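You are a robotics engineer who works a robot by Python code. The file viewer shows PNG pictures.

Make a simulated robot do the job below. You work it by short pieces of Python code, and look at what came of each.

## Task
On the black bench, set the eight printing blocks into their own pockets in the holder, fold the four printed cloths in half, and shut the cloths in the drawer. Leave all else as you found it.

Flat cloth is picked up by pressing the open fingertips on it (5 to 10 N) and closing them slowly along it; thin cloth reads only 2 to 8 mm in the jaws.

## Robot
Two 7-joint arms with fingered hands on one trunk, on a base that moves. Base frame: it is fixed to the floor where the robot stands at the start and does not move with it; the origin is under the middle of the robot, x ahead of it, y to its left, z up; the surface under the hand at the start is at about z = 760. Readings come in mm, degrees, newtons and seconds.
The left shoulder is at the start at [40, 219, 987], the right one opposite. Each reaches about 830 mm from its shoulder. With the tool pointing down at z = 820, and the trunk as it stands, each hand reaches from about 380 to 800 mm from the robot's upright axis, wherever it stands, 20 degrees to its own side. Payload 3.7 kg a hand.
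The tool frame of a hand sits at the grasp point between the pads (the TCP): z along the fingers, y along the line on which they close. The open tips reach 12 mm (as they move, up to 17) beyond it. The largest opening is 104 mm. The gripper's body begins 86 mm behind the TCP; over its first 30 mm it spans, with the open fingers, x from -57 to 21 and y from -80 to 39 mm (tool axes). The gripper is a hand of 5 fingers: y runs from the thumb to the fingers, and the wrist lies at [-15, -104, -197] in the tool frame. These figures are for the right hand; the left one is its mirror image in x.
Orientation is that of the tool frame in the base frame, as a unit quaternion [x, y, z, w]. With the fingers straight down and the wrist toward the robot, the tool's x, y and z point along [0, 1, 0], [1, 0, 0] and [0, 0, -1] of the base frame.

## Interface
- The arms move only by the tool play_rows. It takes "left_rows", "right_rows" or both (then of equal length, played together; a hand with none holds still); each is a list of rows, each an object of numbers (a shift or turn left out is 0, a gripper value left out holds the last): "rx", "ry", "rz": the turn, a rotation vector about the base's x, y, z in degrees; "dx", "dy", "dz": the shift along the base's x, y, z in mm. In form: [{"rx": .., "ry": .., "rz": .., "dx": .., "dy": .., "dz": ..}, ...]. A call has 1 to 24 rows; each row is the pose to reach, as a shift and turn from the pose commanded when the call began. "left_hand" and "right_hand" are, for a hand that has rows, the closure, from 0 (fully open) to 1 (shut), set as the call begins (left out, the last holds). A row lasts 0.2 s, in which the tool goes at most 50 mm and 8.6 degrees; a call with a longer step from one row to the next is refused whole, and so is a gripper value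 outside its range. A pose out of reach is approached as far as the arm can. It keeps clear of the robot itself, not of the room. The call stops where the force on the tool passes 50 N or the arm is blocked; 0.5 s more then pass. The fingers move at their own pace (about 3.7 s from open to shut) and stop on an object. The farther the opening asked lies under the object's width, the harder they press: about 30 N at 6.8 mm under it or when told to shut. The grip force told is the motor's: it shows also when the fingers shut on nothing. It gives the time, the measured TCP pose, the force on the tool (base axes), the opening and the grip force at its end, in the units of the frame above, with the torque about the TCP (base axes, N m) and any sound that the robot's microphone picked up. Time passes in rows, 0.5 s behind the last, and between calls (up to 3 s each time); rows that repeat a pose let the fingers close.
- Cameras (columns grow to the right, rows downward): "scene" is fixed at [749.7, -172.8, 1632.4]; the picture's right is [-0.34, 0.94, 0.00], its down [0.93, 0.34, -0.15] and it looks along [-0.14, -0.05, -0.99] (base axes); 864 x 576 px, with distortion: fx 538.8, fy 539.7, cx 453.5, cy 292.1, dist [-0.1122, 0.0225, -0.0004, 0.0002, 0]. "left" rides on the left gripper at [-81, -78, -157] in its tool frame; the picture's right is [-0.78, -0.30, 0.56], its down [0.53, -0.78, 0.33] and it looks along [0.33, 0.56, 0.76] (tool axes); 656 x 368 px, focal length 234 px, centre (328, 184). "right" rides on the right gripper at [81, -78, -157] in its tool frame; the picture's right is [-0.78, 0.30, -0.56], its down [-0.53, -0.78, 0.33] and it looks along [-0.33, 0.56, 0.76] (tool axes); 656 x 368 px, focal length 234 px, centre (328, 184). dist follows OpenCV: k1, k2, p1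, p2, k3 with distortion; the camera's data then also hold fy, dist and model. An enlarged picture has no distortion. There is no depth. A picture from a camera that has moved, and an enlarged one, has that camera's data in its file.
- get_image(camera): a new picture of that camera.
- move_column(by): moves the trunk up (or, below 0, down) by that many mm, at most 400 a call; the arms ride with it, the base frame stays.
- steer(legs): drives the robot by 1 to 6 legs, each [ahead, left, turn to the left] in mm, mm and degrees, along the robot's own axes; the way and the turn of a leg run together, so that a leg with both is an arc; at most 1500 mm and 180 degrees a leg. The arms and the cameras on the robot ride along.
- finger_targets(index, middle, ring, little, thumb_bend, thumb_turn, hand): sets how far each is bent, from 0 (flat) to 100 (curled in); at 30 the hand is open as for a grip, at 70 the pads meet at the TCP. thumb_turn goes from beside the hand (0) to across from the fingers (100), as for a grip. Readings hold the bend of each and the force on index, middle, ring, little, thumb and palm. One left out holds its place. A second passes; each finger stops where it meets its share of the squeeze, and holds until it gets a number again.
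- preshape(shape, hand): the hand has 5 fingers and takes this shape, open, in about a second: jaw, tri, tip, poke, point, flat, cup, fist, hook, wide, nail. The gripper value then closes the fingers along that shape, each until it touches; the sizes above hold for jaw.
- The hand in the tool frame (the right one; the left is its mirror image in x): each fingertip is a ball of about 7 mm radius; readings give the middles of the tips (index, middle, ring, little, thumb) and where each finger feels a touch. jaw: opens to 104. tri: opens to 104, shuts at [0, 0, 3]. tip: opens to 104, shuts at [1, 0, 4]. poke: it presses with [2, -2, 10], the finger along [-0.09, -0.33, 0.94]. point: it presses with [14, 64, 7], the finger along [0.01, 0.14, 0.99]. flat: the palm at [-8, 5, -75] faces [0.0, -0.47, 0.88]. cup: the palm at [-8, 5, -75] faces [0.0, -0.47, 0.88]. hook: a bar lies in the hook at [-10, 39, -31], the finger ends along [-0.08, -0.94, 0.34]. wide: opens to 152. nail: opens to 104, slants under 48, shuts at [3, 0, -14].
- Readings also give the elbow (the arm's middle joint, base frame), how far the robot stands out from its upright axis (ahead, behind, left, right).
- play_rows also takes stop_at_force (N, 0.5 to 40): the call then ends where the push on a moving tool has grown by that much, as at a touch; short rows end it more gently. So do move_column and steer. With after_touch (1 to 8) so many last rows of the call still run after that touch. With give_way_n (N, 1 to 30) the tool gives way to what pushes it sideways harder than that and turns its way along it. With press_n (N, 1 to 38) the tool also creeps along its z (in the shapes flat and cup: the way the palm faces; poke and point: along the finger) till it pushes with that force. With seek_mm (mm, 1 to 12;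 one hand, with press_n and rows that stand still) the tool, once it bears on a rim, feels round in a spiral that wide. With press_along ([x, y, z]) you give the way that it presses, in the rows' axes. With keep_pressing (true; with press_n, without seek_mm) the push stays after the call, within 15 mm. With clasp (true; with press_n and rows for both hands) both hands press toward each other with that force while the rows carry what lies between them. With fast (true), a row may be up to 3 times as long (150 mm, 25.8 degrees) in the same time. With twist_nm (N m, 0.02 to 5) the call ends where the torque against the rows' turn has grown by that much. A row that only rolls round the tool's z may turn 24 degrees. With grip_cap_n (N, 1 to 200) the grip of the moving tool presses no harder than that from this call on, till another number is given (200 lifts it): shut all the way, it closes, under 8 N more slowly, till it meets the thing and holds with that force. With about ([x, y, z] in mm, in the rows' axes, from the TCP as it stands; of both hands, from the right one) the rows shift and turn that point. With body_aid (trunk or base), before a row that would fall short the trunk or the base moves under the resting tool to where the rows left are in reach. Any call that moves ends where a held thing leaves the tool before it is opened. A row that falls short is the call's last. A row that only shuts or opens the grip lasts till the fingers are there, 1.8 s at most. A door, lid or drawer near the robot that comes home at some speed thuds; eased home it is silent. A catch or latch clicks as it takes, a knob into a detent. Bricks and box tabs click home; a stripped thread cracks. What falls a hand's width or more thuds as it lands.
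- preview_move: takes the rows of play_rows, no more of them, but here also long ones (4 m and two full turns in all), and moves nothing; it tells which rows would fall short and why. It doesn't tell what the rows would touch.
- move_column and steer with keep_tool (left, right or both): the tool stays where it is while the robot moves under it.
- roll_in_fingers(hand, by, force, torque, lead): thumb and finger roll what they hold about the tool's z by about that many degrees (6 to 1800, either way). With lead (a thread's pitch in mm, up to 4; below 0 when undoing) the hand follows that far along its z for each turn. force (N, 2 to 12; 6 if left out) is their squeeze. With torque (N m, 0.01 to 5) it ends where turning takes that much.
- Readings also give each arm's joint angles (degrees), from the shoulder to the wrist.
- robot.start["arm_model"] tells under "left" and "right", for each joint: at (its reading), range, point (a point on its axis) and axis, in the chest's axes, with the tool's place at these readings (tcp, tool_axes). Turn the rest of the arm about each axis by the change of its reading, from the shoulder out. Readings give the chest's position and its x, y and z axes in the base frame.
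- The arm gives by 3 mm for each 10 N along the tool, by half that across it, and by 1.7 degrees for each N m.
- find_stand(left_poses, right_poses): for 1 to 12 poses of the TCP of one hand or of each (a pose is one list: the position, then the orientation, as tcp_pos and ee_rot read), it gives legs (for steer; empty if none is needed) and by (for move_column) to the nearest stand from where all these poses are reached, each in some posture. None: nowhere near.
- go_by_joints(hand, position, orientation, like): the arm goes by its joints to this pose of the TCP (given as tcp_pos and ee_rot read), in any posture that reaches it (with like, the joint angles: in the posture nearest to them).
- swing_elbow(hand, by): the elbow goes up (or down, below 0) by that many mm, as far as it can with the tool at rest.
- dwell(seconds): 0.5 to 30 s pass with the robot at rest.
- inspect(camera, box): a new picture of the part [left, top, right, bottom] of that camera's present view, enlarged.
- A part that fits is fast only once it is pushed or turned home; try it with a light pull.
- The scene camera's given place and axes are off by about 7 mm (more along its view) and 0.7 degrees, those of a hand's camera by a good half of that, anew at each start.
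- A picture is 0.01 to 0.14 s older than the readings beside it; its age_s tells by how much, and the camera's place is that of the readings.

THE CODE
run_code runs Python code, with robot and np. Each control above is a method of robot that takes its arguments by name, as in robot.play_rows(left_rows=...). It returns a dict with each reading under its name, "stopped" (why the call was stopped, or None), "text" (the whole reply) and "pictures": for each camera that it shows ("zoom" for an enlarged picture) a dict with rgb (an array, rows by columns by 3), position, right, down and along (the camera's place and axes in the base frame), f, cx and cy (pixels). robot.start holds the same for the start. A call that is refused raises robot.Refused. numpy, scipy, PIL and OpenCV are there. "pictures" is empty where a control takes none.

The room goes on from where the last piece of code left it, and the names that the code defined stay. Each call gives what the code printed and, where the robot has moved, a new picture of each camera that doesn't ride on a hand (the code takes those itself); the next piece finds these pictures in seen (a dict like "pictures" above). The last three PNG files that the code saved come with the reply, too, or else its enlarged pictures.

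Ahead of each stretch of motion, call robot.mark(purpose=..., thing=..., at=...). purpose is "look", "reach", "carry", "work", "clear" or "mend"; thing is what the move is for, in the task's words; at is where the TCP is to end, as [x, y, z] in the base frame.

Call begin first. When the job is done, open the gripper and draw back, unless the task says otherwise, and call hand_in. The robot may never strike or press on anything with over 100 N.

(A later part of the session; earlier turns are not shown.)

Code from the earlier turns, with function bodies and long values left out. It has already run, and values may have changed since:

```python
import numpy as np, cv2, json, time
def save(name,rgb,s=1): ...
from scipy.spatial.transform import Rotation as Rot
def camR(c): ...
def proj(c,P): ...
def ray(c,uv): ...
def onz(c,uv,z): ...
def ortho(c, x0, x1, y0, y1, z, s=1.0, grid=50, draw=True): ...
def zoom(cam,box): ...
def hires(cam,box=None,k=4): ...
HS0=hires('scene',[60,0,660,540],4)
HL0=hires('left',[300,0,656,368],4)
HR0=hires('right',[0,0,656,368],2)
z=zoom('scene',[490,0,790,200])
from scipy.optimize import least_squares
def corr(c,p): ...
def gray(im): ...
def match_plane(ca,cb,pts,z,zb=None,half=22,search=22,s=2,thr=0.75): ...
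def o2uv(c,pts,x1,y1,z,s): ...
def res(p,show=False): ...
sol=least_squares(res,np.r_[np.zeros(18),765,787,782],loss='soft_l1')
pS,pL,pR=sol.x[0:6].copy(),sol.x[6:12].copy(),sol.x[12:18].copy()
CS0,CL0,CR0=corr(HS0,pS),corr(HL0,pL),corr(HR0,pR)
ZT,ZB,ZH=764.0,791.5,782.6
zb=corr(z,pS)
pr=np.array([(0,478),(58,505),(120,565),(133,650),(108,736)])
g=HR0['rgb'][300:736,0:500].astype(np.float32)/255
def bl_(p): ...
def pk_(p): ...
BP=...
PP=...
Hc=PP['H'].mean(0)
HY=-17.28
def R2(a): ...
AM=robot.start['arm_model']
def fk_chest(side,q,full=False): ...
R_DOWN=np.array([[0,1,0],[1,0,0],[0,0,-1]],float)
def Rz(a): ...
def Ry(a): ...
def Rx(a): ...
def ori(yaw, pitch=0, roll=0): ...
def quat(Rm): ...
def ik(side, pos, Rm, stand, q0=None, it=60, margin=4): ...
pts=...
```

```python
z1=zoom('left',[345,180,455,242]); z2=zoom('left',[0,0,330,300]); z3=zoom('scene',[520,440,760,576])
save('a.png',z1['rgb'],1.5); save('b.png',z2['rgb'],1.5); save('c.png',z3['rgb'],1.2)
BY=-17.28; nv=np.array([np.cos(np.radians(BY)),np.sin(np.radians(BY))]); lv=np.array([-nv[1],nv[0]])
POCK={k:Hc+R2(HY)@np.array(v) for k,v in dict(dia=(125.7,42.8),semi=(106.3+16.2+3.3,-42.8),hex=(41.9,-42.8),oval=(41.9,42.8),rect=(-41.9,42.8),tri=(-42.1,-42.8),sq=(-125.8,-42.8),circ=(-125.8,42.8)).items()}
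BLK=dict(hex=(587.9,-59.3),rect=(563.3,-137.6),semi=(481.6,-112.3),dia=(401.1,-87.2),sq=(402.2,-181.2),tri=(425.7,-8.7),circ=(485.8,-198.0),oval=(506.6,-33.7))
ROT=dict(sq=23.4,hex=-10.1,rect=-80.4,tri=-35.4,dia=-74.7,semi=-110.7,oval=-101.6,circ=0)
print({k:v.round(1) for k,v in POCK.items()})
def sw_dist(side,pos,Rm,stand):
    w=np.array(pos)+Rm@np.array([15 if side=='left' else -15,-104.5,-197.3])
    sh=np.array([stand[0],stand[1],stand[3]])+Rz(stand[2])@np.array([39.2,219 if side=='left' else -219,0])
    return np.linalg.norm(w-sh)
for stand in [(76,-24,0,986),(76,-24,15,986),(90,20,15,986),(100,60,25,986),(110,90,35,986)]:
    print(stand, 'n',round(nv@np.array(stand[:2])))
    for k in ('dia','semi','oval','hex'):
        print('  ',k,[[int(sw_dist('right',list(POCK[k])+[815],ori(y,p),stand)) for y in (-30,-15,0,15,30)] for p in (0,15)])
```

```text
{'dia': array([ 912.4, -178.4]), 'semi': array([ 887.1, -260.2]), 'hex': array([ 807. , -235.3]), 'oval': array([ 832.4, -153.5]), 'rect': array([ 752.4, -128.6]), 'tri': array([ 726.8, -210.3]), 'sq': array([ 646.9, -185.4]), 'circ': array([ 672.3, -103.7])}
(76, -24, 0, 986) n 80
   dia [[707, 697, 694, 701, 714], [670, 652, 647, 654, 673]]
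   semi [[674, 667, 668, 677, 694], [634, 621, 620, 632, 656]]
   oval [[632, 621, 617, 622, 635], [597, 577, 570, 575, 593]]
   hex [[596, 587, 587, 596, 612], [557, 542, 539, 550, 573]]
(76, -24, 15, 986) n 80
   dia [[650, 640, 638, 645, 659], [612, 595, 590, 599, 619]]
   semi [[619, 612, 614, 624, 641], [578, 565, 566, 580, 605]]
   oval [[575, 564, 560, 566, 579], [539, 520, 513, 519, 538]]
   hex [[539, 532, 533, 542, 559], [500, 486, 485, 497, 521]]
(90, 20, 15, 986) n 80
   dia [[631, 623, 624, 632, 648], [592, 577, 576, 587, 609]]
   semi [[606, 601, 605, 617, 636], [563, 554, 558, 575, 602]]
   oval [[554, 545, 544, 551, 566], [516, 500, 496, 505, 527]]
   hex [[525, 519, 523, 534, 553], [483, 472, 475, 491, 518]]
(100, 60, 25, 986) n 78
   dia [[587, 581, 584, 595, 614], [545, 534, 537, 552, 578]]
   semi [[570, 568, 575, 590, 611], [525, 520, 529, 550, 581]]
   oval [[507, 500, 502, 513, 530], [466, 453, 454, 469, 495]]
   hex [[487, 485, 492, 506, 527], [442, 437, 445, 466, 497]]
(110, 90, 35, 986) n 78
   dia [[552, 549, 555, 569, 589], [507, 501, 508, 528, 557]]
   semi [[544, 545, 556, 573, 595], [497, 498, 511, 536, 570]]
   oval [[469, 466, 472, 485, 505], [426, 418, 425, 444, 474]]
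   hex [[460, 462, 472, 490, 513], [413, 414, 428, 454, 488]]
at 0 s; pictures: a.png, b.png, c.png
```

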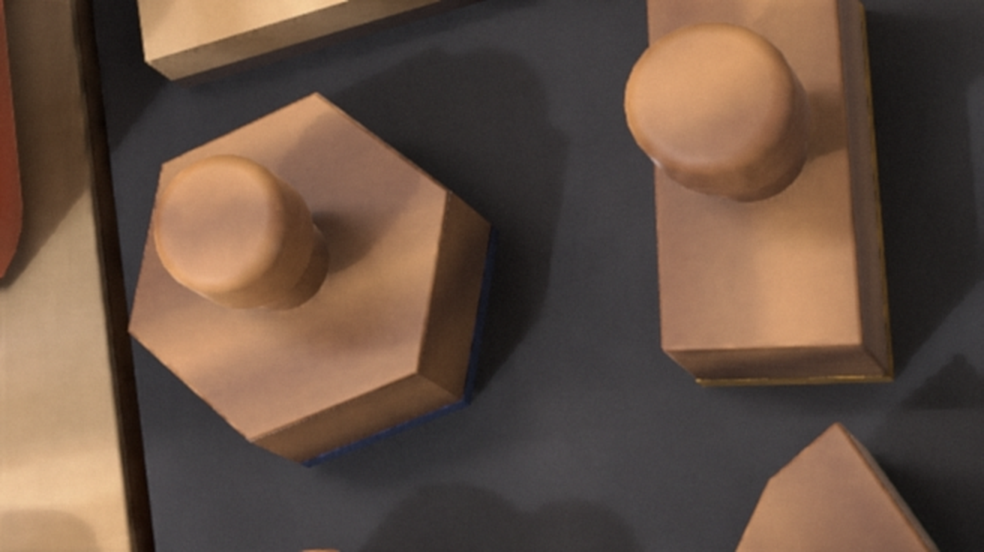

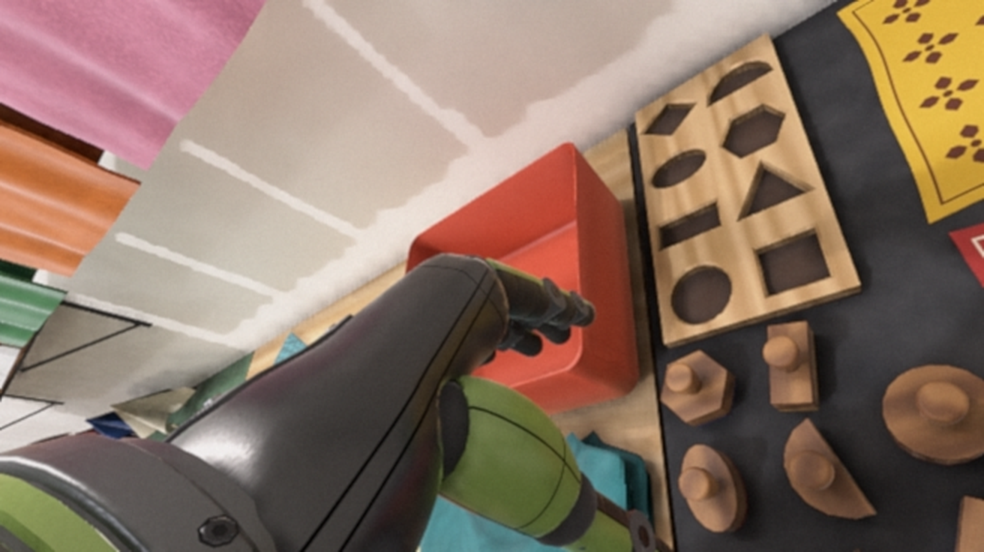

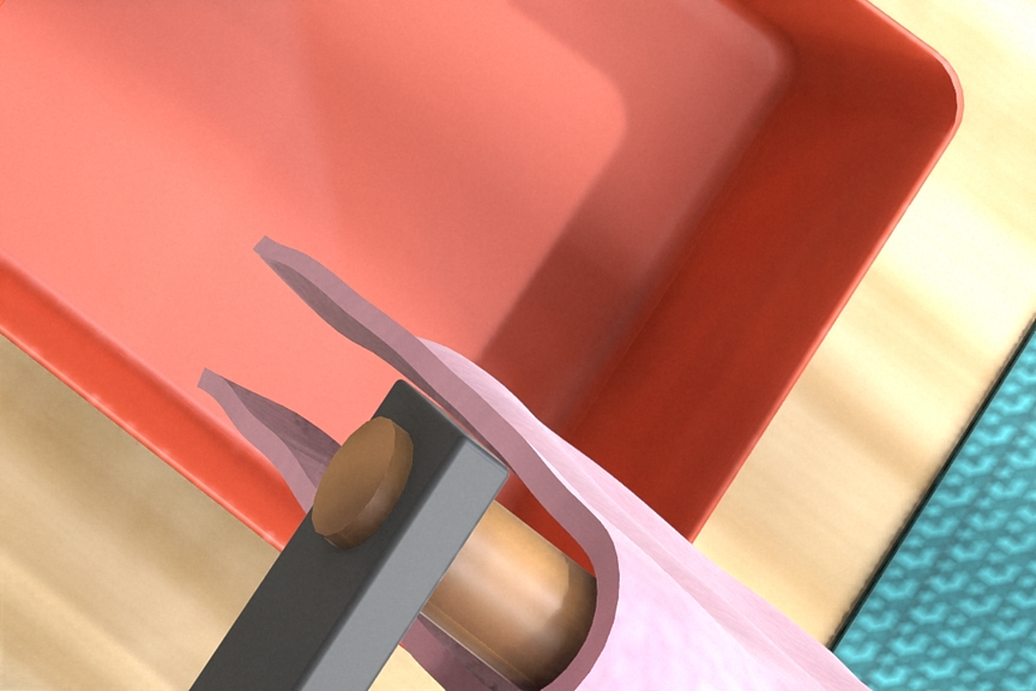

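```python
from scipy.spatial.transform import Slerp
ST=dict(robot.start)
CMD={s:[np.array(ST[s+'_tcp_pos'],float),Rot.from_quat(ST[s+'_ee_rot']).as_matrix()] for s in ('left','right')}
def meas(s,r=None):
    r=r or ST
    return np.array(r[s+'_tcp_pos'],float),Rot.from_quat(r[s+'_ee_rot']).as_matrix()
def sync(*sides):
    for s in sides or ('left','right'): CMD[s]=list(meas(s))
def upd(r):
    for k,v in r.items():
        if k!='pictures': ST[k]=v
    return r
def ypr(Rm):
    a=Rot.from_matrix(Rm@R_DOWN.T).as_euler('ZYX',degrees=True); return np.array([a[0],-a[1],a[2]])
def show(s,r=None):
    r=r or ST; p,Rm=meas(s,r)
    print(s,'t',r['clock'],'p',p.round(1),'ypr',ypr(Rm).round(1),'F',r[s+'_wrist_force'],'T',r[s+'_wrist_torque'],'w',r[s+'_grip_width'],'gf',r[s+'_gripper_force'],'ff',r[s+'_finger forces'],'q',np.round(r[s+'_joint angles']).astype(int).tolist(),'el',np.round(r[s+'_elbow']).astype(int).tolist(),'STOP' if r.get('stopped') else '',r.get('stopped') or '')
def dense(keys,rad=40):
    """keys: list of (pos,R); corner-rounded dense path"""
    P=np.array([k[0] for k in keys],float); n=len(keys)
    sl=Slerp(np.arange(n),Rot.from_matrix(np.array([k[1] for k in keys])))
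    Ls=np.maximum(np.linalg.norm(np.diff(P,axis=0),axis=1),1e-6)
    rads=rad if hasattr(rad,'__len__') else [rad]*(n-2)
    pos=[];us=[]; u0=0
    lin=lambda u: np.array([np.interp(u,np.arange(n),P[:,j]) for j in range(3)]).T
    for i in range(1,n):
        if i<n-1:
            a=min(rads[i-1]/Ls[i-1],0.5 if i>1 else 0.9); b=min(rads[i-1]/Ls[i],0.5 if i<n-2 else 0.9)
        else: a=0
        u=np.linspace(u0,i-a,40); pos.append(lin(u)); us.append(u)
        if i<n-1:
            t=np.linspace(0,1,30)[:,None]; A=lin(np.array([i-a]))[0];B=P[i];C=lin(np.array([i+b]))[0]
            pos.append((1-t)**2*A+2*t*(1-t)*B+t*t*C); t=t[:,0]; us.append((1-t)**2*(i-a)+2*t*(1-t)*i+t*t*(i+b)); u0=i+b
    pos=np.vstack(pos); us=np.clip(np.concatenate(us),0,n-1)
    return pos,sl(us)
def cost_of(pos,rots,v,w):
    dp=np.linalg.norm(np.diff(pos,axis=0),axis=1)/v; da=np.degrees((rots[1:]*rots[:-1].inv()).magnitude())/w
    return np.r_[0,np.cumsum(np.maximum(dp,da)+1e-9)]
def profile(N):
    if N<=2: return np.arange(1,N+1)/N
    st=np.ones(N); st[0]=0.5; st[-1]=0.4
    if N>=6: st[1]=0.9; st[-2]=0.75
    return np.cumsum(st)/st.sum()
def plan(tg,v=42,w=8.0,rad=40,N=None):
    D={s:dense([tuple(CMD[s])]+list(k),rad if not isinstance(rad,dict) else rad[s]) for s,k in tg.items()}
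    C={s:cost_of(*D[s],v,w) for s in D}; tot=max(c[-1] for c in C.values())
    n=N or 1
    while np.diff(np.r_[0,profile(n)]).max()*tot>1.0: n+=1
    out={}
    for s in D:
        pos,rots=D[s]; c=C[s]; t=profile(n)*c[-1]
        p=np.array([np.interp(t,c,pos[:,j]) for j in range(3)]).T; rr=Slerp(c,rots)(np.clip(t,0,c[-1]))
        out[s]=[(p[i],rr[i].as_matrix()) for i in range(n)]
    return out
def torows(s,poses):
    p0,R0_=CMD[s]; rows=[]
    for p,Rm in poses:
        d=np.asarray(p)-p0; rv=np.degrees(Rot.from_matrix(Rm@R0_.T).as_rotvec())
        rows.append(dict(dx=round(float(d[0]),2),dy=round(float(d[1]),2),dz=round(float(d[2]),2),rx=round(float(rv[0]),3),ry=round(float(rv[1]),3),rz=round(float(rv[2]),3)))
    return rows
def play(P,hands=None,quiet=False,**kw):
    n=len(next(iter(P.values()))); nc=int(np.ceil(n/24)); idx=np.linspace(0,n,nc+1).round().astype(int)
    for a,b in zip(idx[:-1],idx[1:]):
        args={s+'_rows':torows(s,P[s][a:b]) for s in P}
        for s,h in (hands or {}).items(): args[s+'_hand']=float(h)
        r=upd(robot.play_rows(**args,**kw))
        for s in P:
            CMD[s]=[np.array(P[s][b-1][0],float),P[s][b-1][1]]
            if r['stopped'] or 'press_n' in kw or 'give_way_n' in kw or np.linalg.norm(meas(s)[0]-CMD[s][0])>6: 
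                if not r['stopped'] and not kw: print('!! off by',(meas(s)[0]-CMD[s][0]).round(1))
                sync(s)
        if r['stopped']: break
    if not quiet:
        for s in P: show(s)
    return r
def go(hands=None,v=42,w=8.0,rad=40,N=None,left=None,right=None,quiet=False,**kw):
    tg={s:k for s,k in (('left',left),('right',right)) if k is not None}
    return play(plan(tg,v,w,rad,N),hands,quiet,**kw)
def prev(v=42,w=8.0,rad=40,left=None,right=None):
    tg={s:k for s,k in (('left',left),('right',right)) if k is not None}
    P=plan(tg,v,w,rad); n=len(next(iter(P.values()))); ii=np.unique(np.linspace(0,n-1,min(n,24)).round().astype(int))
    r=robot.preview_move(**{s+'_rows':torows(s,[P[s][i] for i in ii]) for s in P}); print(n,'rows:',r['text'][:700]); return r
def K(x,y,z,yaw=0,pitch=0,roll=0): return (np.array([x,y,z],float),ori(yaw,pitch,roll))
def handcam(side,pos,Rm):
    sg=-1 if side=='left' else 1
    return dict(position=pos+Rm@np.array([81*sg,-78,-157]),right=Rm@np.array([-0.78,0.30*sg,-0.56*sg]),down=Rm@np.array([-0.53*sg,-0.78,0.33]),along=Rm@np.array([-0.33*sg,0.56,0.76]),f=234,cx=328,cy=184)
def B(n,l,z=None):
    p=n*nv+l*lv
    return p if z is None else np.array([p[0],p[1],z])
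def NL(p): p=np.asarray(p)[...,:2]; return np.stack([p@nv,p@lv],-1)
for k in [K(300,150,890,-60),K(290,170,890,-60,15),K(290,170,890,-70,10)]:
    c=handcam('left',*k); print(NL(c['position']).round(),c['position'].round(),[proj(c,[B(*p)])[0].round().tolist() for p in [(371,-250,680),(371,-500,680),(371,0,680),(420,110,100),(420,-550,100),(240,210,100),(550,-200,0)]])
    prev(left=[k])
save('a.png',np.hstack([ortho(CS0,200,700,-100,300,764,1.6),ortho(CL0,200,700,-100,300,764,1.6)]))
```

```text
[130. 226.] [ 191.  177. 1047.] [[422.0, 11.0], [457.0, -79.0], [383.0, 114.0], [418.0, 221.0], [467.0, 77.0], [462.0, 265.0], [417.0, 156.0]]
9 rows: every row is in reach
left fingertips at the last pose, as now bent (base frame): [[323.0, 98.0, 888.0], [338.0, 106.0, 887.0], [354.0, 113.0, 891.0], [365.0, 123.0, 910.0], [270.0, 202.0, 889.0]]
[ 86. 268.] [ 162.  230. 1021.] [[445.0, 59.0], [478.0, -8.0], [403.0, 143.0], [449.0, 269.0], [501.0, 125.0], [501.0, 326.0], [449.0, 201.0]]
10 rows: left hand would fall short: row 8, 9, 10 (row 8: joint 4 at its end (1 is at the shoulder); short by 7.0 mm and 1.0 degrees; the last pose is in reach with the trunk moved by -50.0 mm; with body_aid the robot looks for a place from which the rows are in reach)
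left fingertips at the last pose, as now bent (base frame): [[312.0, 119.0, 903.0], [328.0, 126.0, 902.0], [342.0, 135.0, 907.0], [352.0, 149.0, 924.0], [261.0, 220.0, 874.0]]
[ 99. 282.] [ 178.  240. 1031.] [[398.0, 61.0], [416.0, 1.0], [374.0, 142.0], [428.0, 256.0], [452.0, 118.0], [483.0, 301.0], [418.0, 193.0]]
11 rows: left hand would fall short: row 11 (row 11: joint 6, 7 at its end (1 is at the shoulder); short by 13.0 mm and 3.0 degrees; another posture of the arm reaches the last pose; with body_aid the robot looks for a place from which the rows are in reach)
left fingertips at the last pose, as now bent (base frame): [[303.0, 115.0, 898.0], [320.0, 120.0, 897.0], [336.0, 125.0, 901.0], [348.0, 136.0, 920.0], [269.0, 225.0, 879.0]]
at 0 s; pictures: scene, a.png
```

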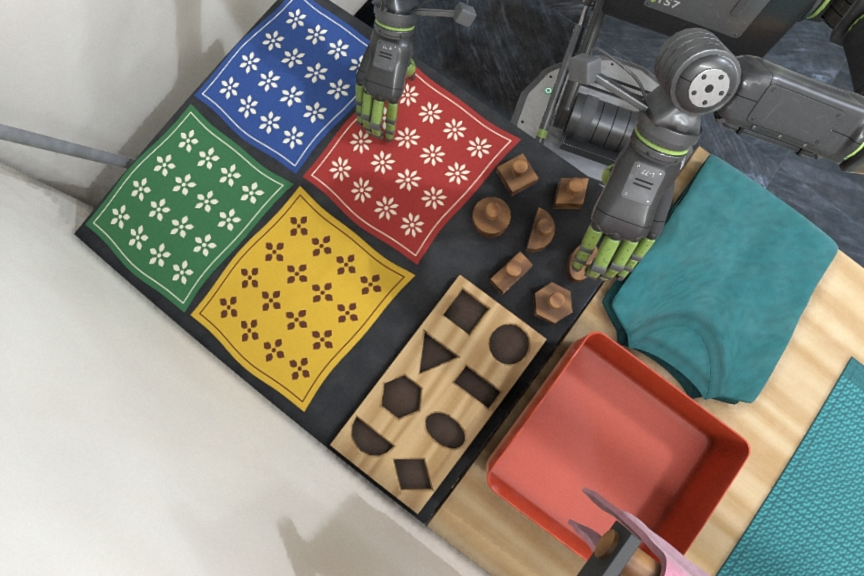

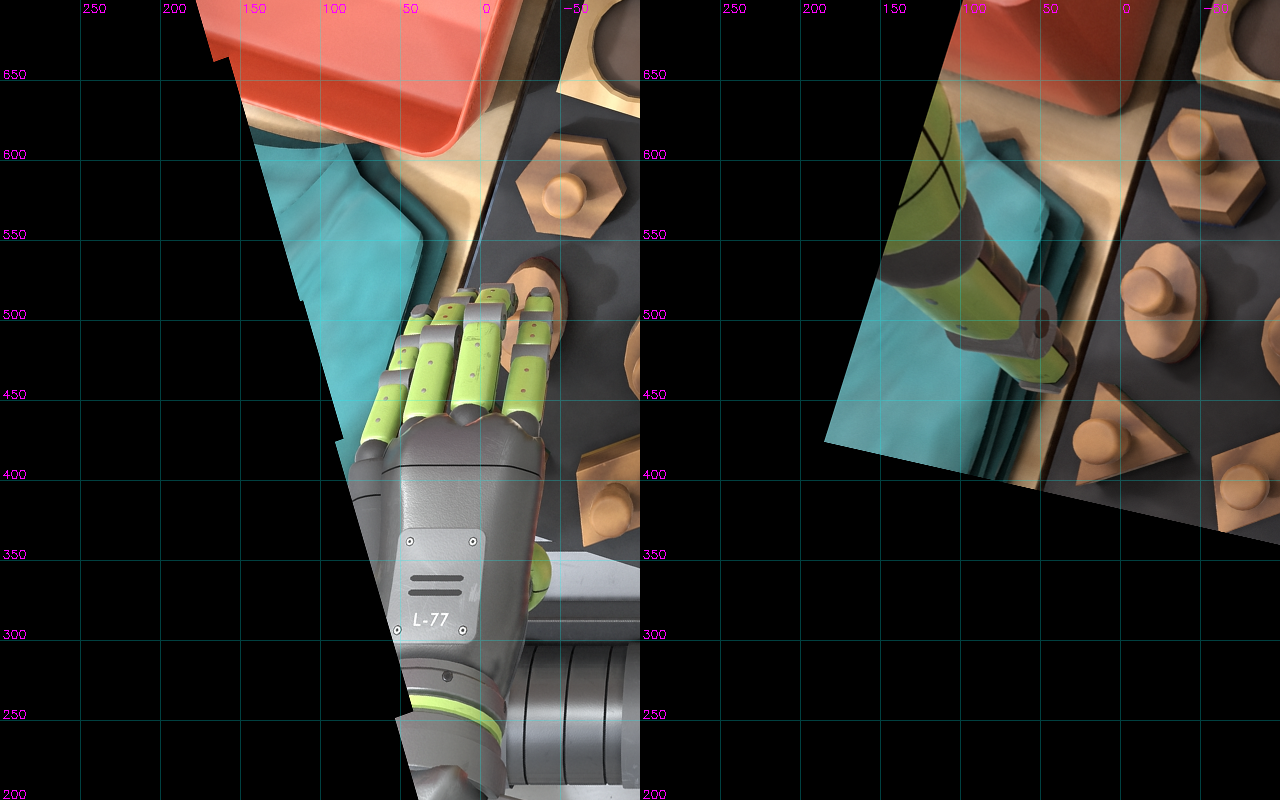

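```python
kl=[K(300,150,890,-60)]
kr=[K(365,-390,870,3),K(400,-181,890,10)]
prev(left=kl,right=kr,rad=70)
robot.mark(purpose='reach',thing='square printing block',at=[402,-181,811])
r=go(left=kl,right=kr,rad=70,v=35)
r=upd(robot.preshape(shape='tri',hand='right')); show('right'); print(ST['right_fingertips'],ST['right_bend'],ST['stands out'],ST['chest position'])
HL1=hires('left',None,2); HR1=hires('right',None,2)
save('a.png',HL1['rgb']); save('b.png',HR1['rgb'])
```

```text
9 rows: every row is in reach
left fingertips at the last pose, as now bent (base frame): [[323.0, 98.0, 888.0], [338.0, 106.0, 887.0], [354.0, 113.0, 891.0], [365.0, 123.0, 910.0], [270.0, 202.0, 889.0]]
right fingertips at the last pose, as now bent (base frame): [[455.0, -164.0, 888.0], [459.0, -181.0, 887.0], [462.0, -198.0, 891.0], [463.0, -213.0, 910.0], [341.0, -190.0, 889.0]]
left t 4.9 p [299.4 151.  890.2] ypr [-60.1   0.2   0.2] F [0.4, -0.3, -0.1] T [0.04, 0.06, -0.03] w 103.7 gf 0.1 ff [0.0, 0.1, 0.0, 0.0, 0.0, 0.0] q [91, 70, -63, 141, -77, 71, -166] el [165, 511, 997]  
right t 4.9 p [ 399.2 -179.8  890.5] ypr [ 9.8 -0.1 -0.2] F [-0.3, 0.1, 0.2] T [-0.01, -0.03, -0.01] w 103.7 gf 0.0 ff [0.1, 0.0, 0.0, 0.0, 0.0, 0.1] q [85, 57, -60, 134, 72, -95, 61] el [228, -475, 980]  
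right t 5.8 p [ 399.5 -180.   890.7] ypr [10.  -0.1 -0.2] F [-0.1, -0.1, 0.1] T [0.02, 0.0, 0.01] w 102.2 gf 0.1 ff [0.0, 0.0, 0.1, 0.1, 0.1, 0.1] q [85, 57, -60, 133, 72, -95, 61] el [228, -475, 980]  
[[8.7, 57.7, 3.7], [-9.1, 58.4, 3.9], [-25.3, -6.3, -48.5], [-36.8, -8.8, -54.8], [-0.4, -58.6, 1.8]] [31.0, 30.0, 91.0, 92.0, 30.0, 97.0] [480.0, 430.0, 580.0, 550.0] [0.3, 0.1, 985.2]
at 6 s; pictures: scene, a.png, b.png
```

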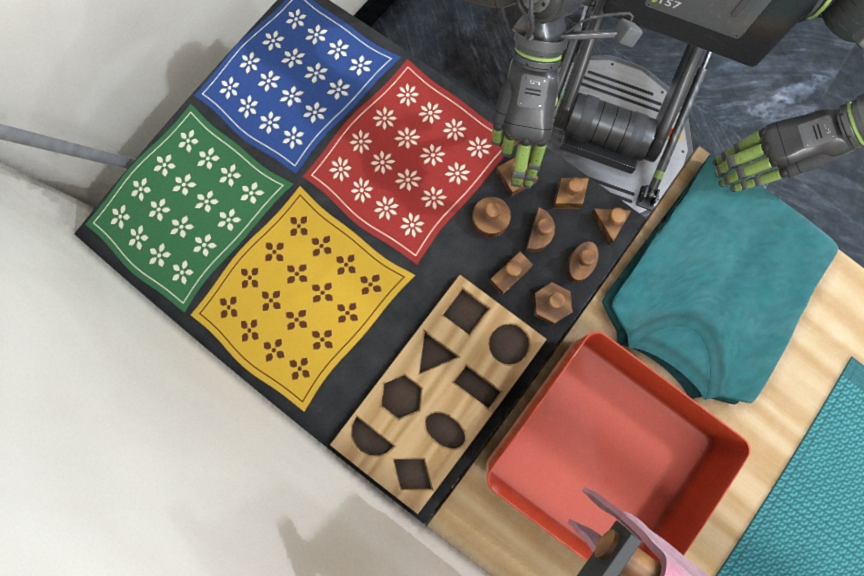

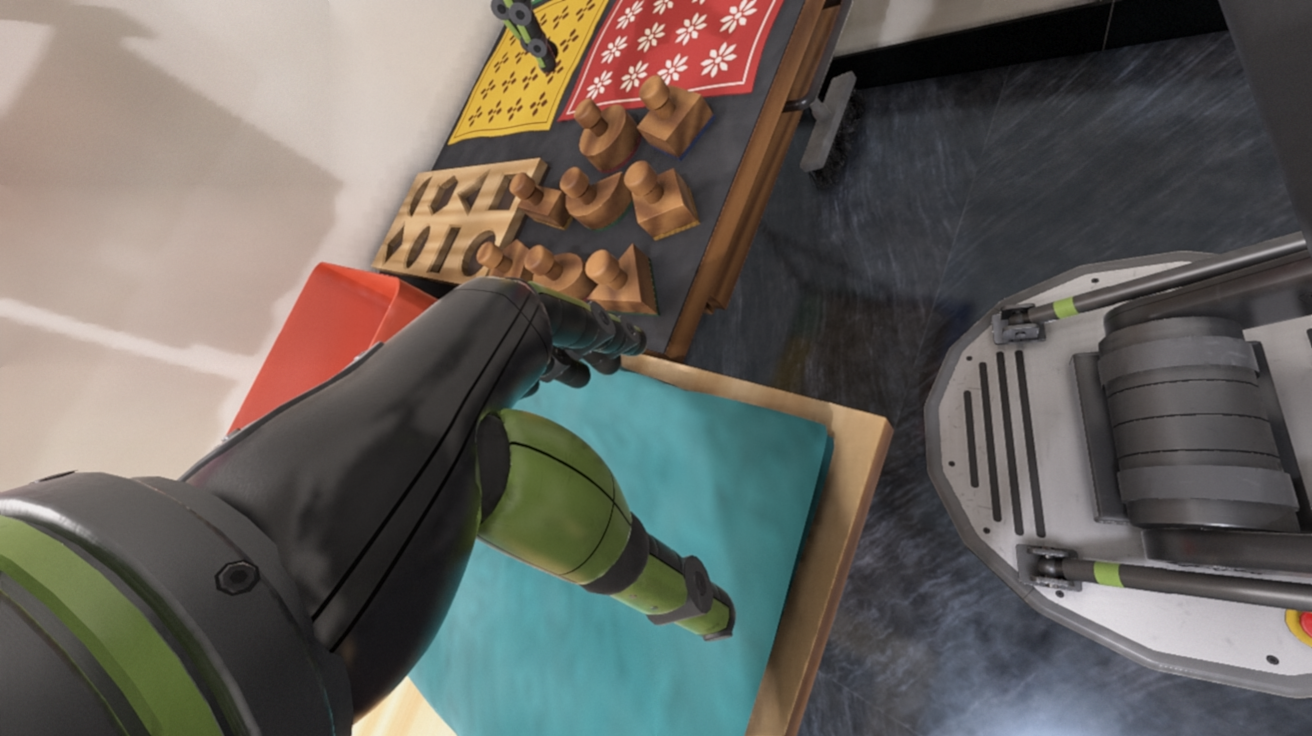

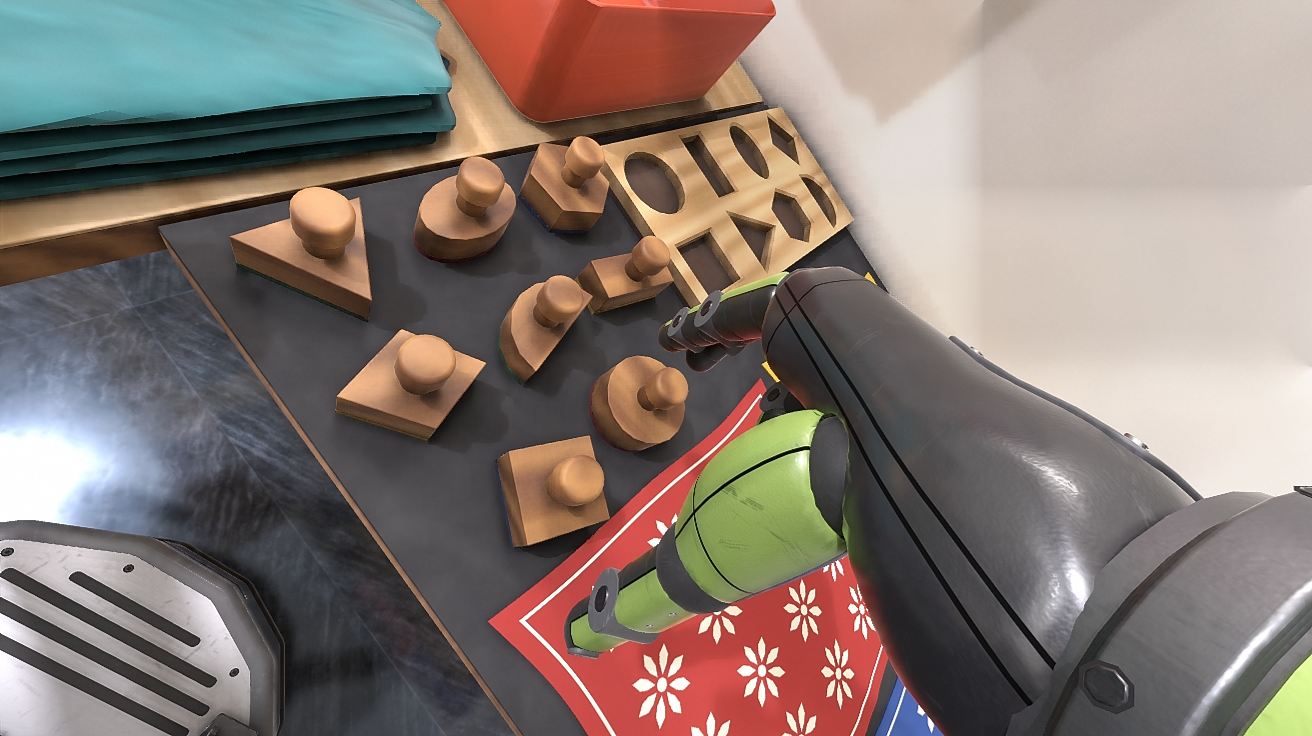

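```python
ZD=hires('left',[320,0,480,190],5)
g=(ZD['rgb']/255.)**0.7*255
save('a.png',g)
CL1=corr(HL1,pL); CR1=corr(HR1,pR); CD=corr(ZD,pL)
print('foot',NL(onz(CL1,[(850,72),(833,80),(800,165),(820,172)],60)).round(),NL(onz(CL1,[(850,72),(833,80),(800,165),(820,172)],100)).round())
print('skirting',NL(onz(CL1,[(860,88),(1220,33)],0)).round())
print('wood corner',NL(onz(CL1,[(885,418),(640,354),(750,730)],764)).round())
print('bench edge',NL(onz(CL1,[(665,350),(740,165),(805,0)],764)).round(),NL(onz(CR1,[(160,227),(330,480),(510,735)],764)).round())
def orthoNL(c,n0,n1,l0,l1,z,s=1.0,grid=50,draw=True):
    c2=dict(c); Rb=Rz(BY)
    for k in ('position','right','down','along'): c2[k]=Rb.T@np.asarray(c[k])
    return ortho(c2,n0,n1,l0,l1,z,s,grid,draw)
gl=dict(CL1); gl['rgb']=((CL1['rgb']/255.)**0.6*255).astype(np.uint8); gr=dict(CR1); gr['rgb']=((CR1['rgb']/255.)**0.6*255).astype(np.uint8)
save('b.png',np.hstack([orthoNL(gl,-300,900,-900,700,0,0.45,100),orthoNL(gr,-300,900,-900,700,0,0.45,100)]))
```

```text
foot [[ 686. -857.]
 [ 726. -840.]
 [ 730. -572.]
 [ 667. -546.]] [[ 663. -813.]
 [ 702. -797.]
 [ 705. -540.]
 [ 645. -515.]]
skirting [[ 673. -860.]
 [  12. -851.]]
wood corner [[189. 173.]
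 [380. 172.]
 [205. 357.]]
bench edge [[ 357.  164.]
 [ 355.   -6.]
 [ 355. -176.]] [[ 357.  162.]
 [ 355.   17.]
 [ 355. -138.]]
at 6 s; pictures: a.png, b.png
```

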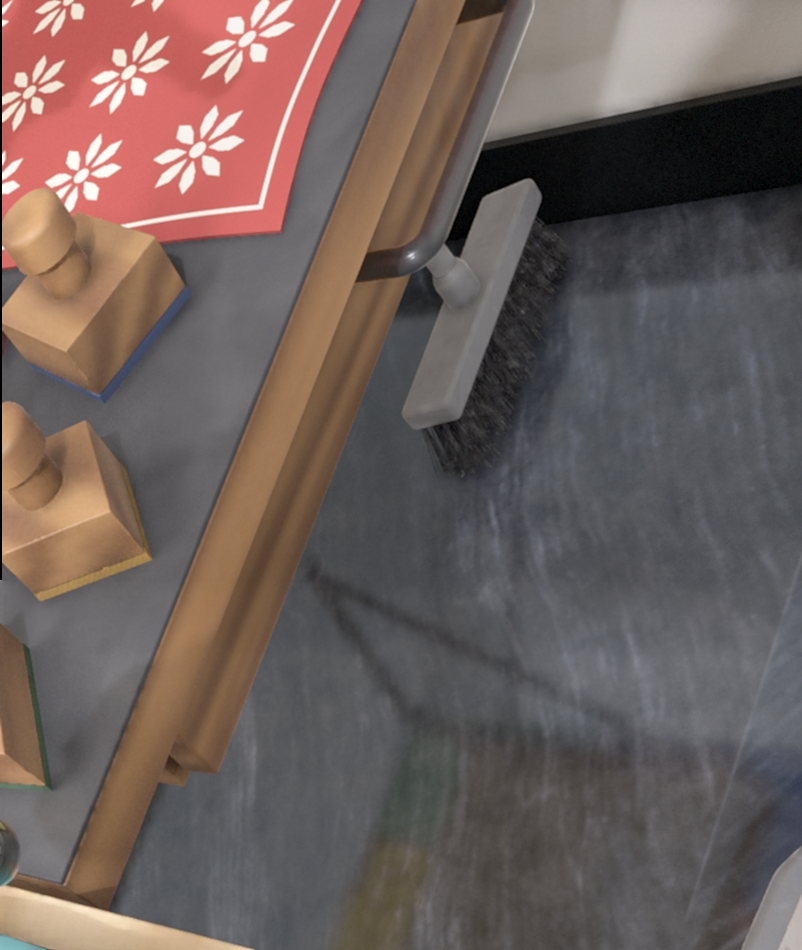

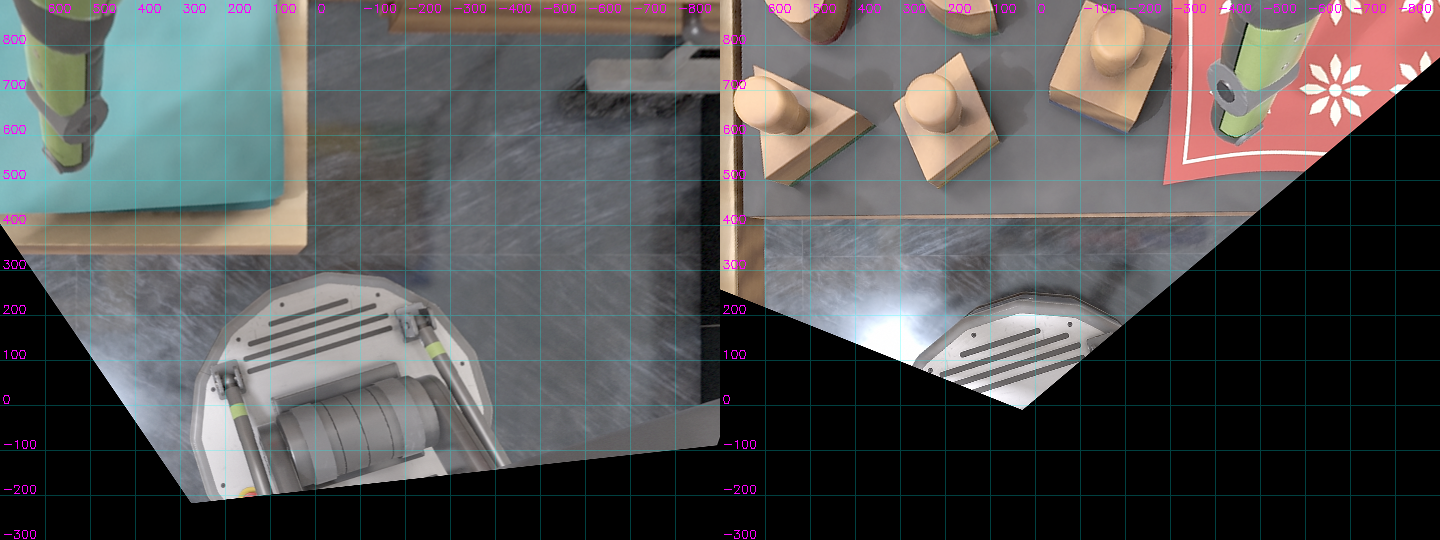

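```python
zc=hires('scene',[560,0,864,230],4); save('a.png',(zc['rgb']/255.)**0.7*255)
print({k:v for k,v in zc.items() if k in('f','cx','cy')})
zl=zoom('left',[500,0,656,200]); save('b.png',(zl['rgb']/255.)**0.6*255,1.5)
HS1=hires('scene',[180,0,680,540],4); CS1=corr(HS1,pS)
save('c.png',np.hstack([ortho(CS1,350,640,-240,50,ZB,2.4,grid=20),ortho(CR1,350,640,-240,50,ZB,2.4,grid=20)]))
```

```text
{'f': 2155.2, 'cx': np.float64(-418.5354644404523), 'cy': np.float64(1284.1696237884014)}
at 6 s; pictures: a.png, b.png, c.png
```

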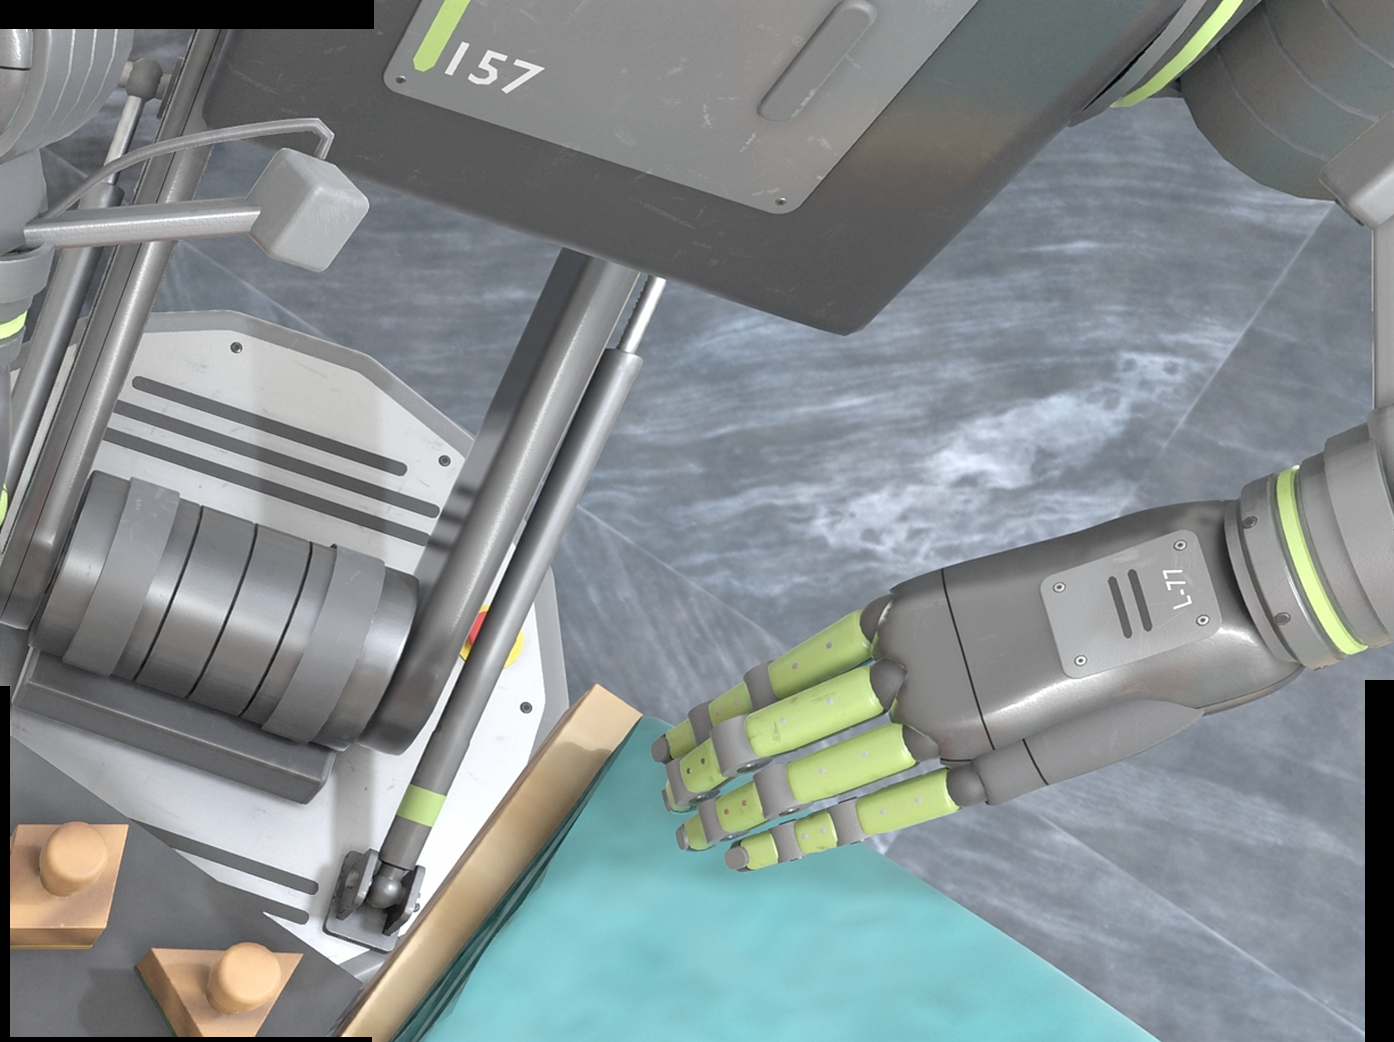

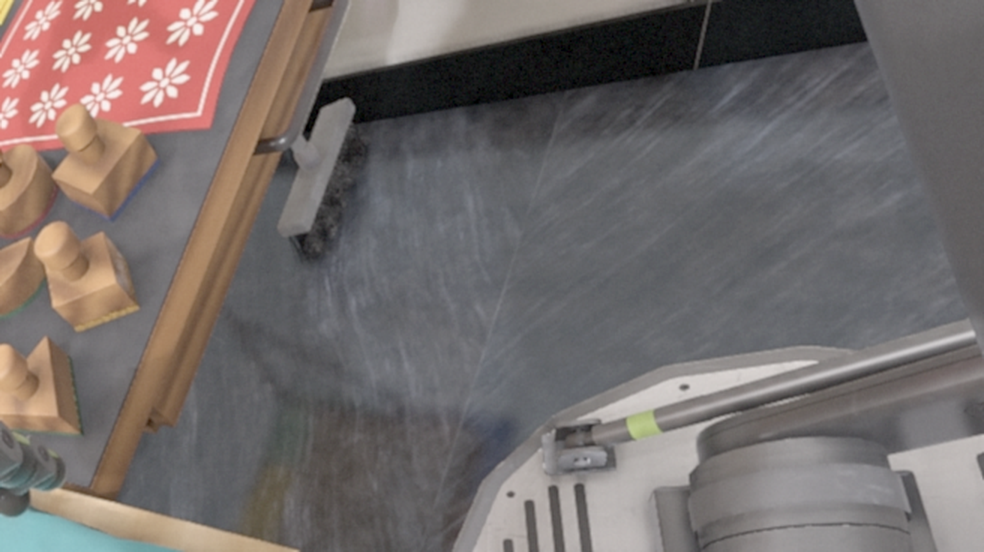

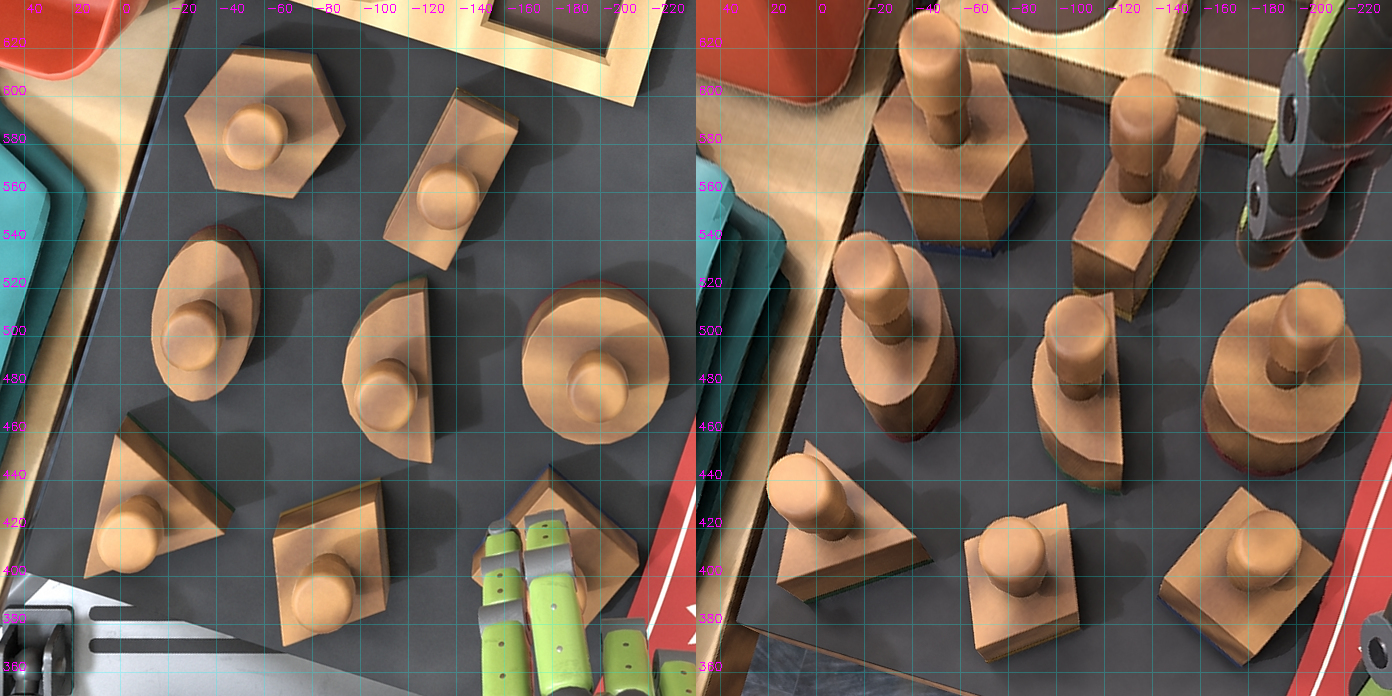

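```python
from scipy.ndimage import map_coordinates
def regp(n,r,a0=0,sy=1): a=np.radians(a0+np.arange(n)*360/n); return np.c_[r*np.cos(a),sy*r*np.sin(a)]
aa=np.radians(np.linspace(-90,90,9))
# shapes in the holder's axes (x away from the robot), origin under the knob
SH=dict(sq=regp(4,35.0,45),hex=regp(6,33.0,30),tri=regp(3,35.5,0),dia=np.array([[28,0],[0,36.2],[-28,0],[0,-36.2]]),
 rect=np.array([[14.8,32.9],[-14.8,32.9],[-14.8,-32.9],[14.8,-32.9]]),semi=np.c_[36.2*np.cos(aa)-16.2,36.2*np.sin(aa)],circ=regp(20,31.0,0),oval=regp(20,21.3,0,33.8/21.3))
def offs(P,d):
    e=np.roll(P,-1,0)-P; n=np.c_[e[:,1],-e[:,0]]; n/=np.linalg.norm(n,axis=1)[:,None]; m=np.roll(n,1,0)
    return P+d*(n+m)/(1+(n*m).sum(1))[:,None]
PL=dict(dia=(125.7,42.8),semi=(125.8,-42.8),hex=(41.9,-42.8),oval=(41.9,42.8),rect=(-41.9,42.8),tri=(-42.1,-42.8),sq=(-125.8,-42.8),circ=(-125.8,42.8))
BH=27.5
def block_segs(k,camloc):
    P=SH[k]; n=len(P); e=np.roll(P,-1,0)-P; nr=np.c_[e[:,1],-e[:,0]]; nr/=np.linalg.norm(nr,axis=1)[:,None]
    dd=camloc[:2]-P; vis=(dd*nr).sum(1)/np.linalg.norm(camloc)>0.06; S=[]
    for i in range(n):
        a,b=P[i],P[(i+1)%n]; S.append([np.r_[a,0],np.r_[b,0]])
        if vis[i]: S.append([np.r_[a,-BH+3],np.r_[b,-BH+3]])
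        if n<8 and (vis[i] or vis[i-1]): S.append([np.r_[a,-1],np.r_[a,-BH+3]])
    return np.array(S)
def holder_segs(skip=()):
    S=[]; polys=[np.array([[167.65,85.95],[-167.65,85.95],[-167.65,-85.95],[167.65,-85.95]])]+[offs(SH[k],3.5)+PL[k] for k in PL if k not in skip]
    for P in polys:
        for i in range(len(P)): S.append([np.r_[P[i],0],np.r_[P[(i+1)%len(P)],0]])
    return np.array(S)
def T_(p): return Rz(p[3])@Rx(p[4])@Ry(p[5])
def samples(S,step):
    X=[];D=[]
    for a,b in S:
        Ln=np.linalg.norm(b-a); m=max(1,int(Ln/step)); t=(np.arange(m)+.5)/m
        X.append(a+t[:,None]*(b-a)); D.append(np.tile((b-a)/Ln,(m,1)))
    return np.vstack(X),np.vstack(D)
def fit(cs,segfn,p0,sig,ranges=(3,2,1,0.7),step=1.5,maskfn=None,ret=False):
    """p=(x,y,z,yaw,rx,ry); search ranges in mm; cs: camera or list"""
    if isinstance(cs,dict): cs=[cs]
    p=np.array(p0,float); p0=p.copy(); sig=np.array(sig,float)
    ims=[np.log(cv2.GaussianBlur(c['rgb'].astype(np.float32),(0,0),1.0)+25) for c in cs]
    for rg in ranges:
        data=[]
        for c,im in zip(cs,ims):
            Rm=T_(p); X,D=samples(segfn(Rm.T@(c['position']-p[:3])),step); W=X@Rm.T+p[:3]
            u=proj(c,W); t=proj(c,W+D@Rm.T*0.5)-u; t/=np.linalg.norm(t,axis=1)[:,None]; nn=np.c_[-t[:,1],t[:,0]]
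            sc=c['f']/((W-c['position'])@c['along']); ss=np.linspace(-1,1,41)*rg
            ok=(u[:,0]>8)&(u[:,1]>8)&(u[:,0]<im.shape[1]-8)&(u[:,1]<im.shape[0]-8)
            if maskfn is not None: ok&=maskfn(c,W,u)
            X,u,nn,t,sc=X[ok],u[ok],nn[ok],t[ok],sc[ok]
            if not len(X): continue
            Q=u[:,None]+nn[:,None]*(ss[None]*sc[:,None])[...,None]; G=0
            for o in (-2,0,2):
                smp=lambda q: np.stack([map_coordinates(im[...,j],[q[...,1],q[...,0]],order=1,mode='nearest') for j in range(3)],-1)
                q=Q+t[:,None]*o; G=G+smp(q+nn[:,None]*1.2)-smp(q-nn[:,None]*1.2)
            G=np.linalg.norm(G,axis=-1)/3; Gw=np.sqrt(G)*np.exp(-0.5*(ss/rg/1.2)**2); j=Gw.argmax(1); g=G[np.arange(len(j)),j]
            good=(j>0)&(j<40)&(g>0.04); w=np.minimum(g/0.12,1)
            data.append((c,X[good],Q[np.arange(len(j)),j][good],nn[good],sc[good],w[good]))
        def rs(q):
            Rm=T_(q); return np.concatenate([w*((proj(c,X@Rm.T+q[:3])-U)*nn).sum(1)/sc/0.25 for c,X,U,nn,sc,w in data])
        wt=None
        for it in range(4):
            r0=rs(p); cc=max(1.0,rg*1.2); wt=1/np.sqrt(1+(r0/cc)**2)**(1 if it==0 else 2)
            p=least_squares(lambda q: np.r_[wt*rs(q)*0.4,(q-p0)/sig],p,max_nfev=8).x
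    r0=rs(p); info=(len(r0),int((np.abs(r0)<1.2).sum()))
    return (p,info,data) if ret else (p,info)
def overlay(c,items,center,rad=70,size=700):
    u=proj(c,[center])[0]; sc=c['f']/((np.array(center)-c['position'])@c['along']); h=rad*sc; s=size/(2*h)
    M=np.array([[s,0,size/2-s*u[0]],[0,s,size/2-s*u[1]]]); im=cv2.warpAffine(c['rgb'],M,(size,size),flags=cv2.INTER_CUBIC)
    for segfn,p,col in items:
        Rm=T_(p); X,_=samples(segfn(Rm.T@(c['position']-p[:3])),2.0); U=proj(c,X@Rm.T+p[:3])@M[:,:2].T+M[:,2]
        for q in U:
            if 0<=q[0]<size and 0<=q[1]<size: cv2.circle(im,(int(q[0]*4),int(q[1]*4)),4,col,-1,cv2.LINE_AA,2)
    return im
bs_=lambda k:(lambda cl:block_segs(k,cl))
hs_=lambda skip=():(lambda cl:holder_segs(skip))
BYAW={k:HY-ROT[k] for k in ROT}
BPOSE={}
for k in SH:
    p0=[*BLK[k],ZB,BYAW[k],0,0]
    p,i=fit([CL0,CS1],bs_(k),p0,[2,2,.01,3 if k!='circ' else 8,.01,.01],ranges=(1.5,1,0.7)); BPOSE[k]=p
    q,j=fit(CR1,bs_(k),p,[3,3,.01,2,.01,.01])
    print(k,p[:4].round(1),i,'right cam diff',(q-p)[:4].round(1),j)
HP,i=fit(CS1,hs_(),[*Hc,ZH,HY,0,0],[1,1,.01,1,.01,.01],ranges=(1,.7)); print(HP.round(2),i)
save('a.png',np.hstack([overlay(CS1,[(bs_(k),BPOSE[k],(0,255,0)) for k in SH],[495,-100,ZB],140,750),overlay(CL0,[(bs_(k),BPOSE[k],(0,255,0)) for k in SH],[495,-100,ZB],170,750)]))
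save('b.png',overlay(CS1,[(hs_(),HP,(0,0,255))],HP[:3],190,1200))
```

```text
sq [ 402.3 -181.1  791.5  -40.8] (413, 350) right cam diff [-0.1  0.9  0.   0.6] (190, 151)
hex [587.8 -59.1 791.5  -7.4] (436, 426) right cam diff [-0.6  3.3 -0.   0.9] (255, 252)
tri [425.5  -8.5 791.5  17.5] (365, 350) right cam diff [-1.8  1.7  0.   1. ] (177, 176)
dia [401.1 -86.9 791.5  57.6] (397, 366) right cam diff [-0.7  1.6 -0.   0.9] (180, 161)
rect [ 563.3 -137.5  791.5   62.6] (394, 316) right cam diff [-0.1  2.7  0.   0.3] (228, 198)
semi [ 482.1 -112.   791.5   92.9] (310, 262) right cam diff [-0.   2.3  0.   0.6] (156, 152)
circ [ 485.8 -198.   791.5  -18. ] (316, 287) right cam diff [ 0.7  2.   0.  -0.4] (164, 153)
oval [506.6 -33.6 791.5  83. ] (287, 274) right cam diff [-1.4  2.5 -0.   0.2] (151, 150)
[ 779.75 -181.78  782.6   -17.3    -0.     -0.  ] (1688, 1685)
at 6 s; pictures: a.png, b.png
```

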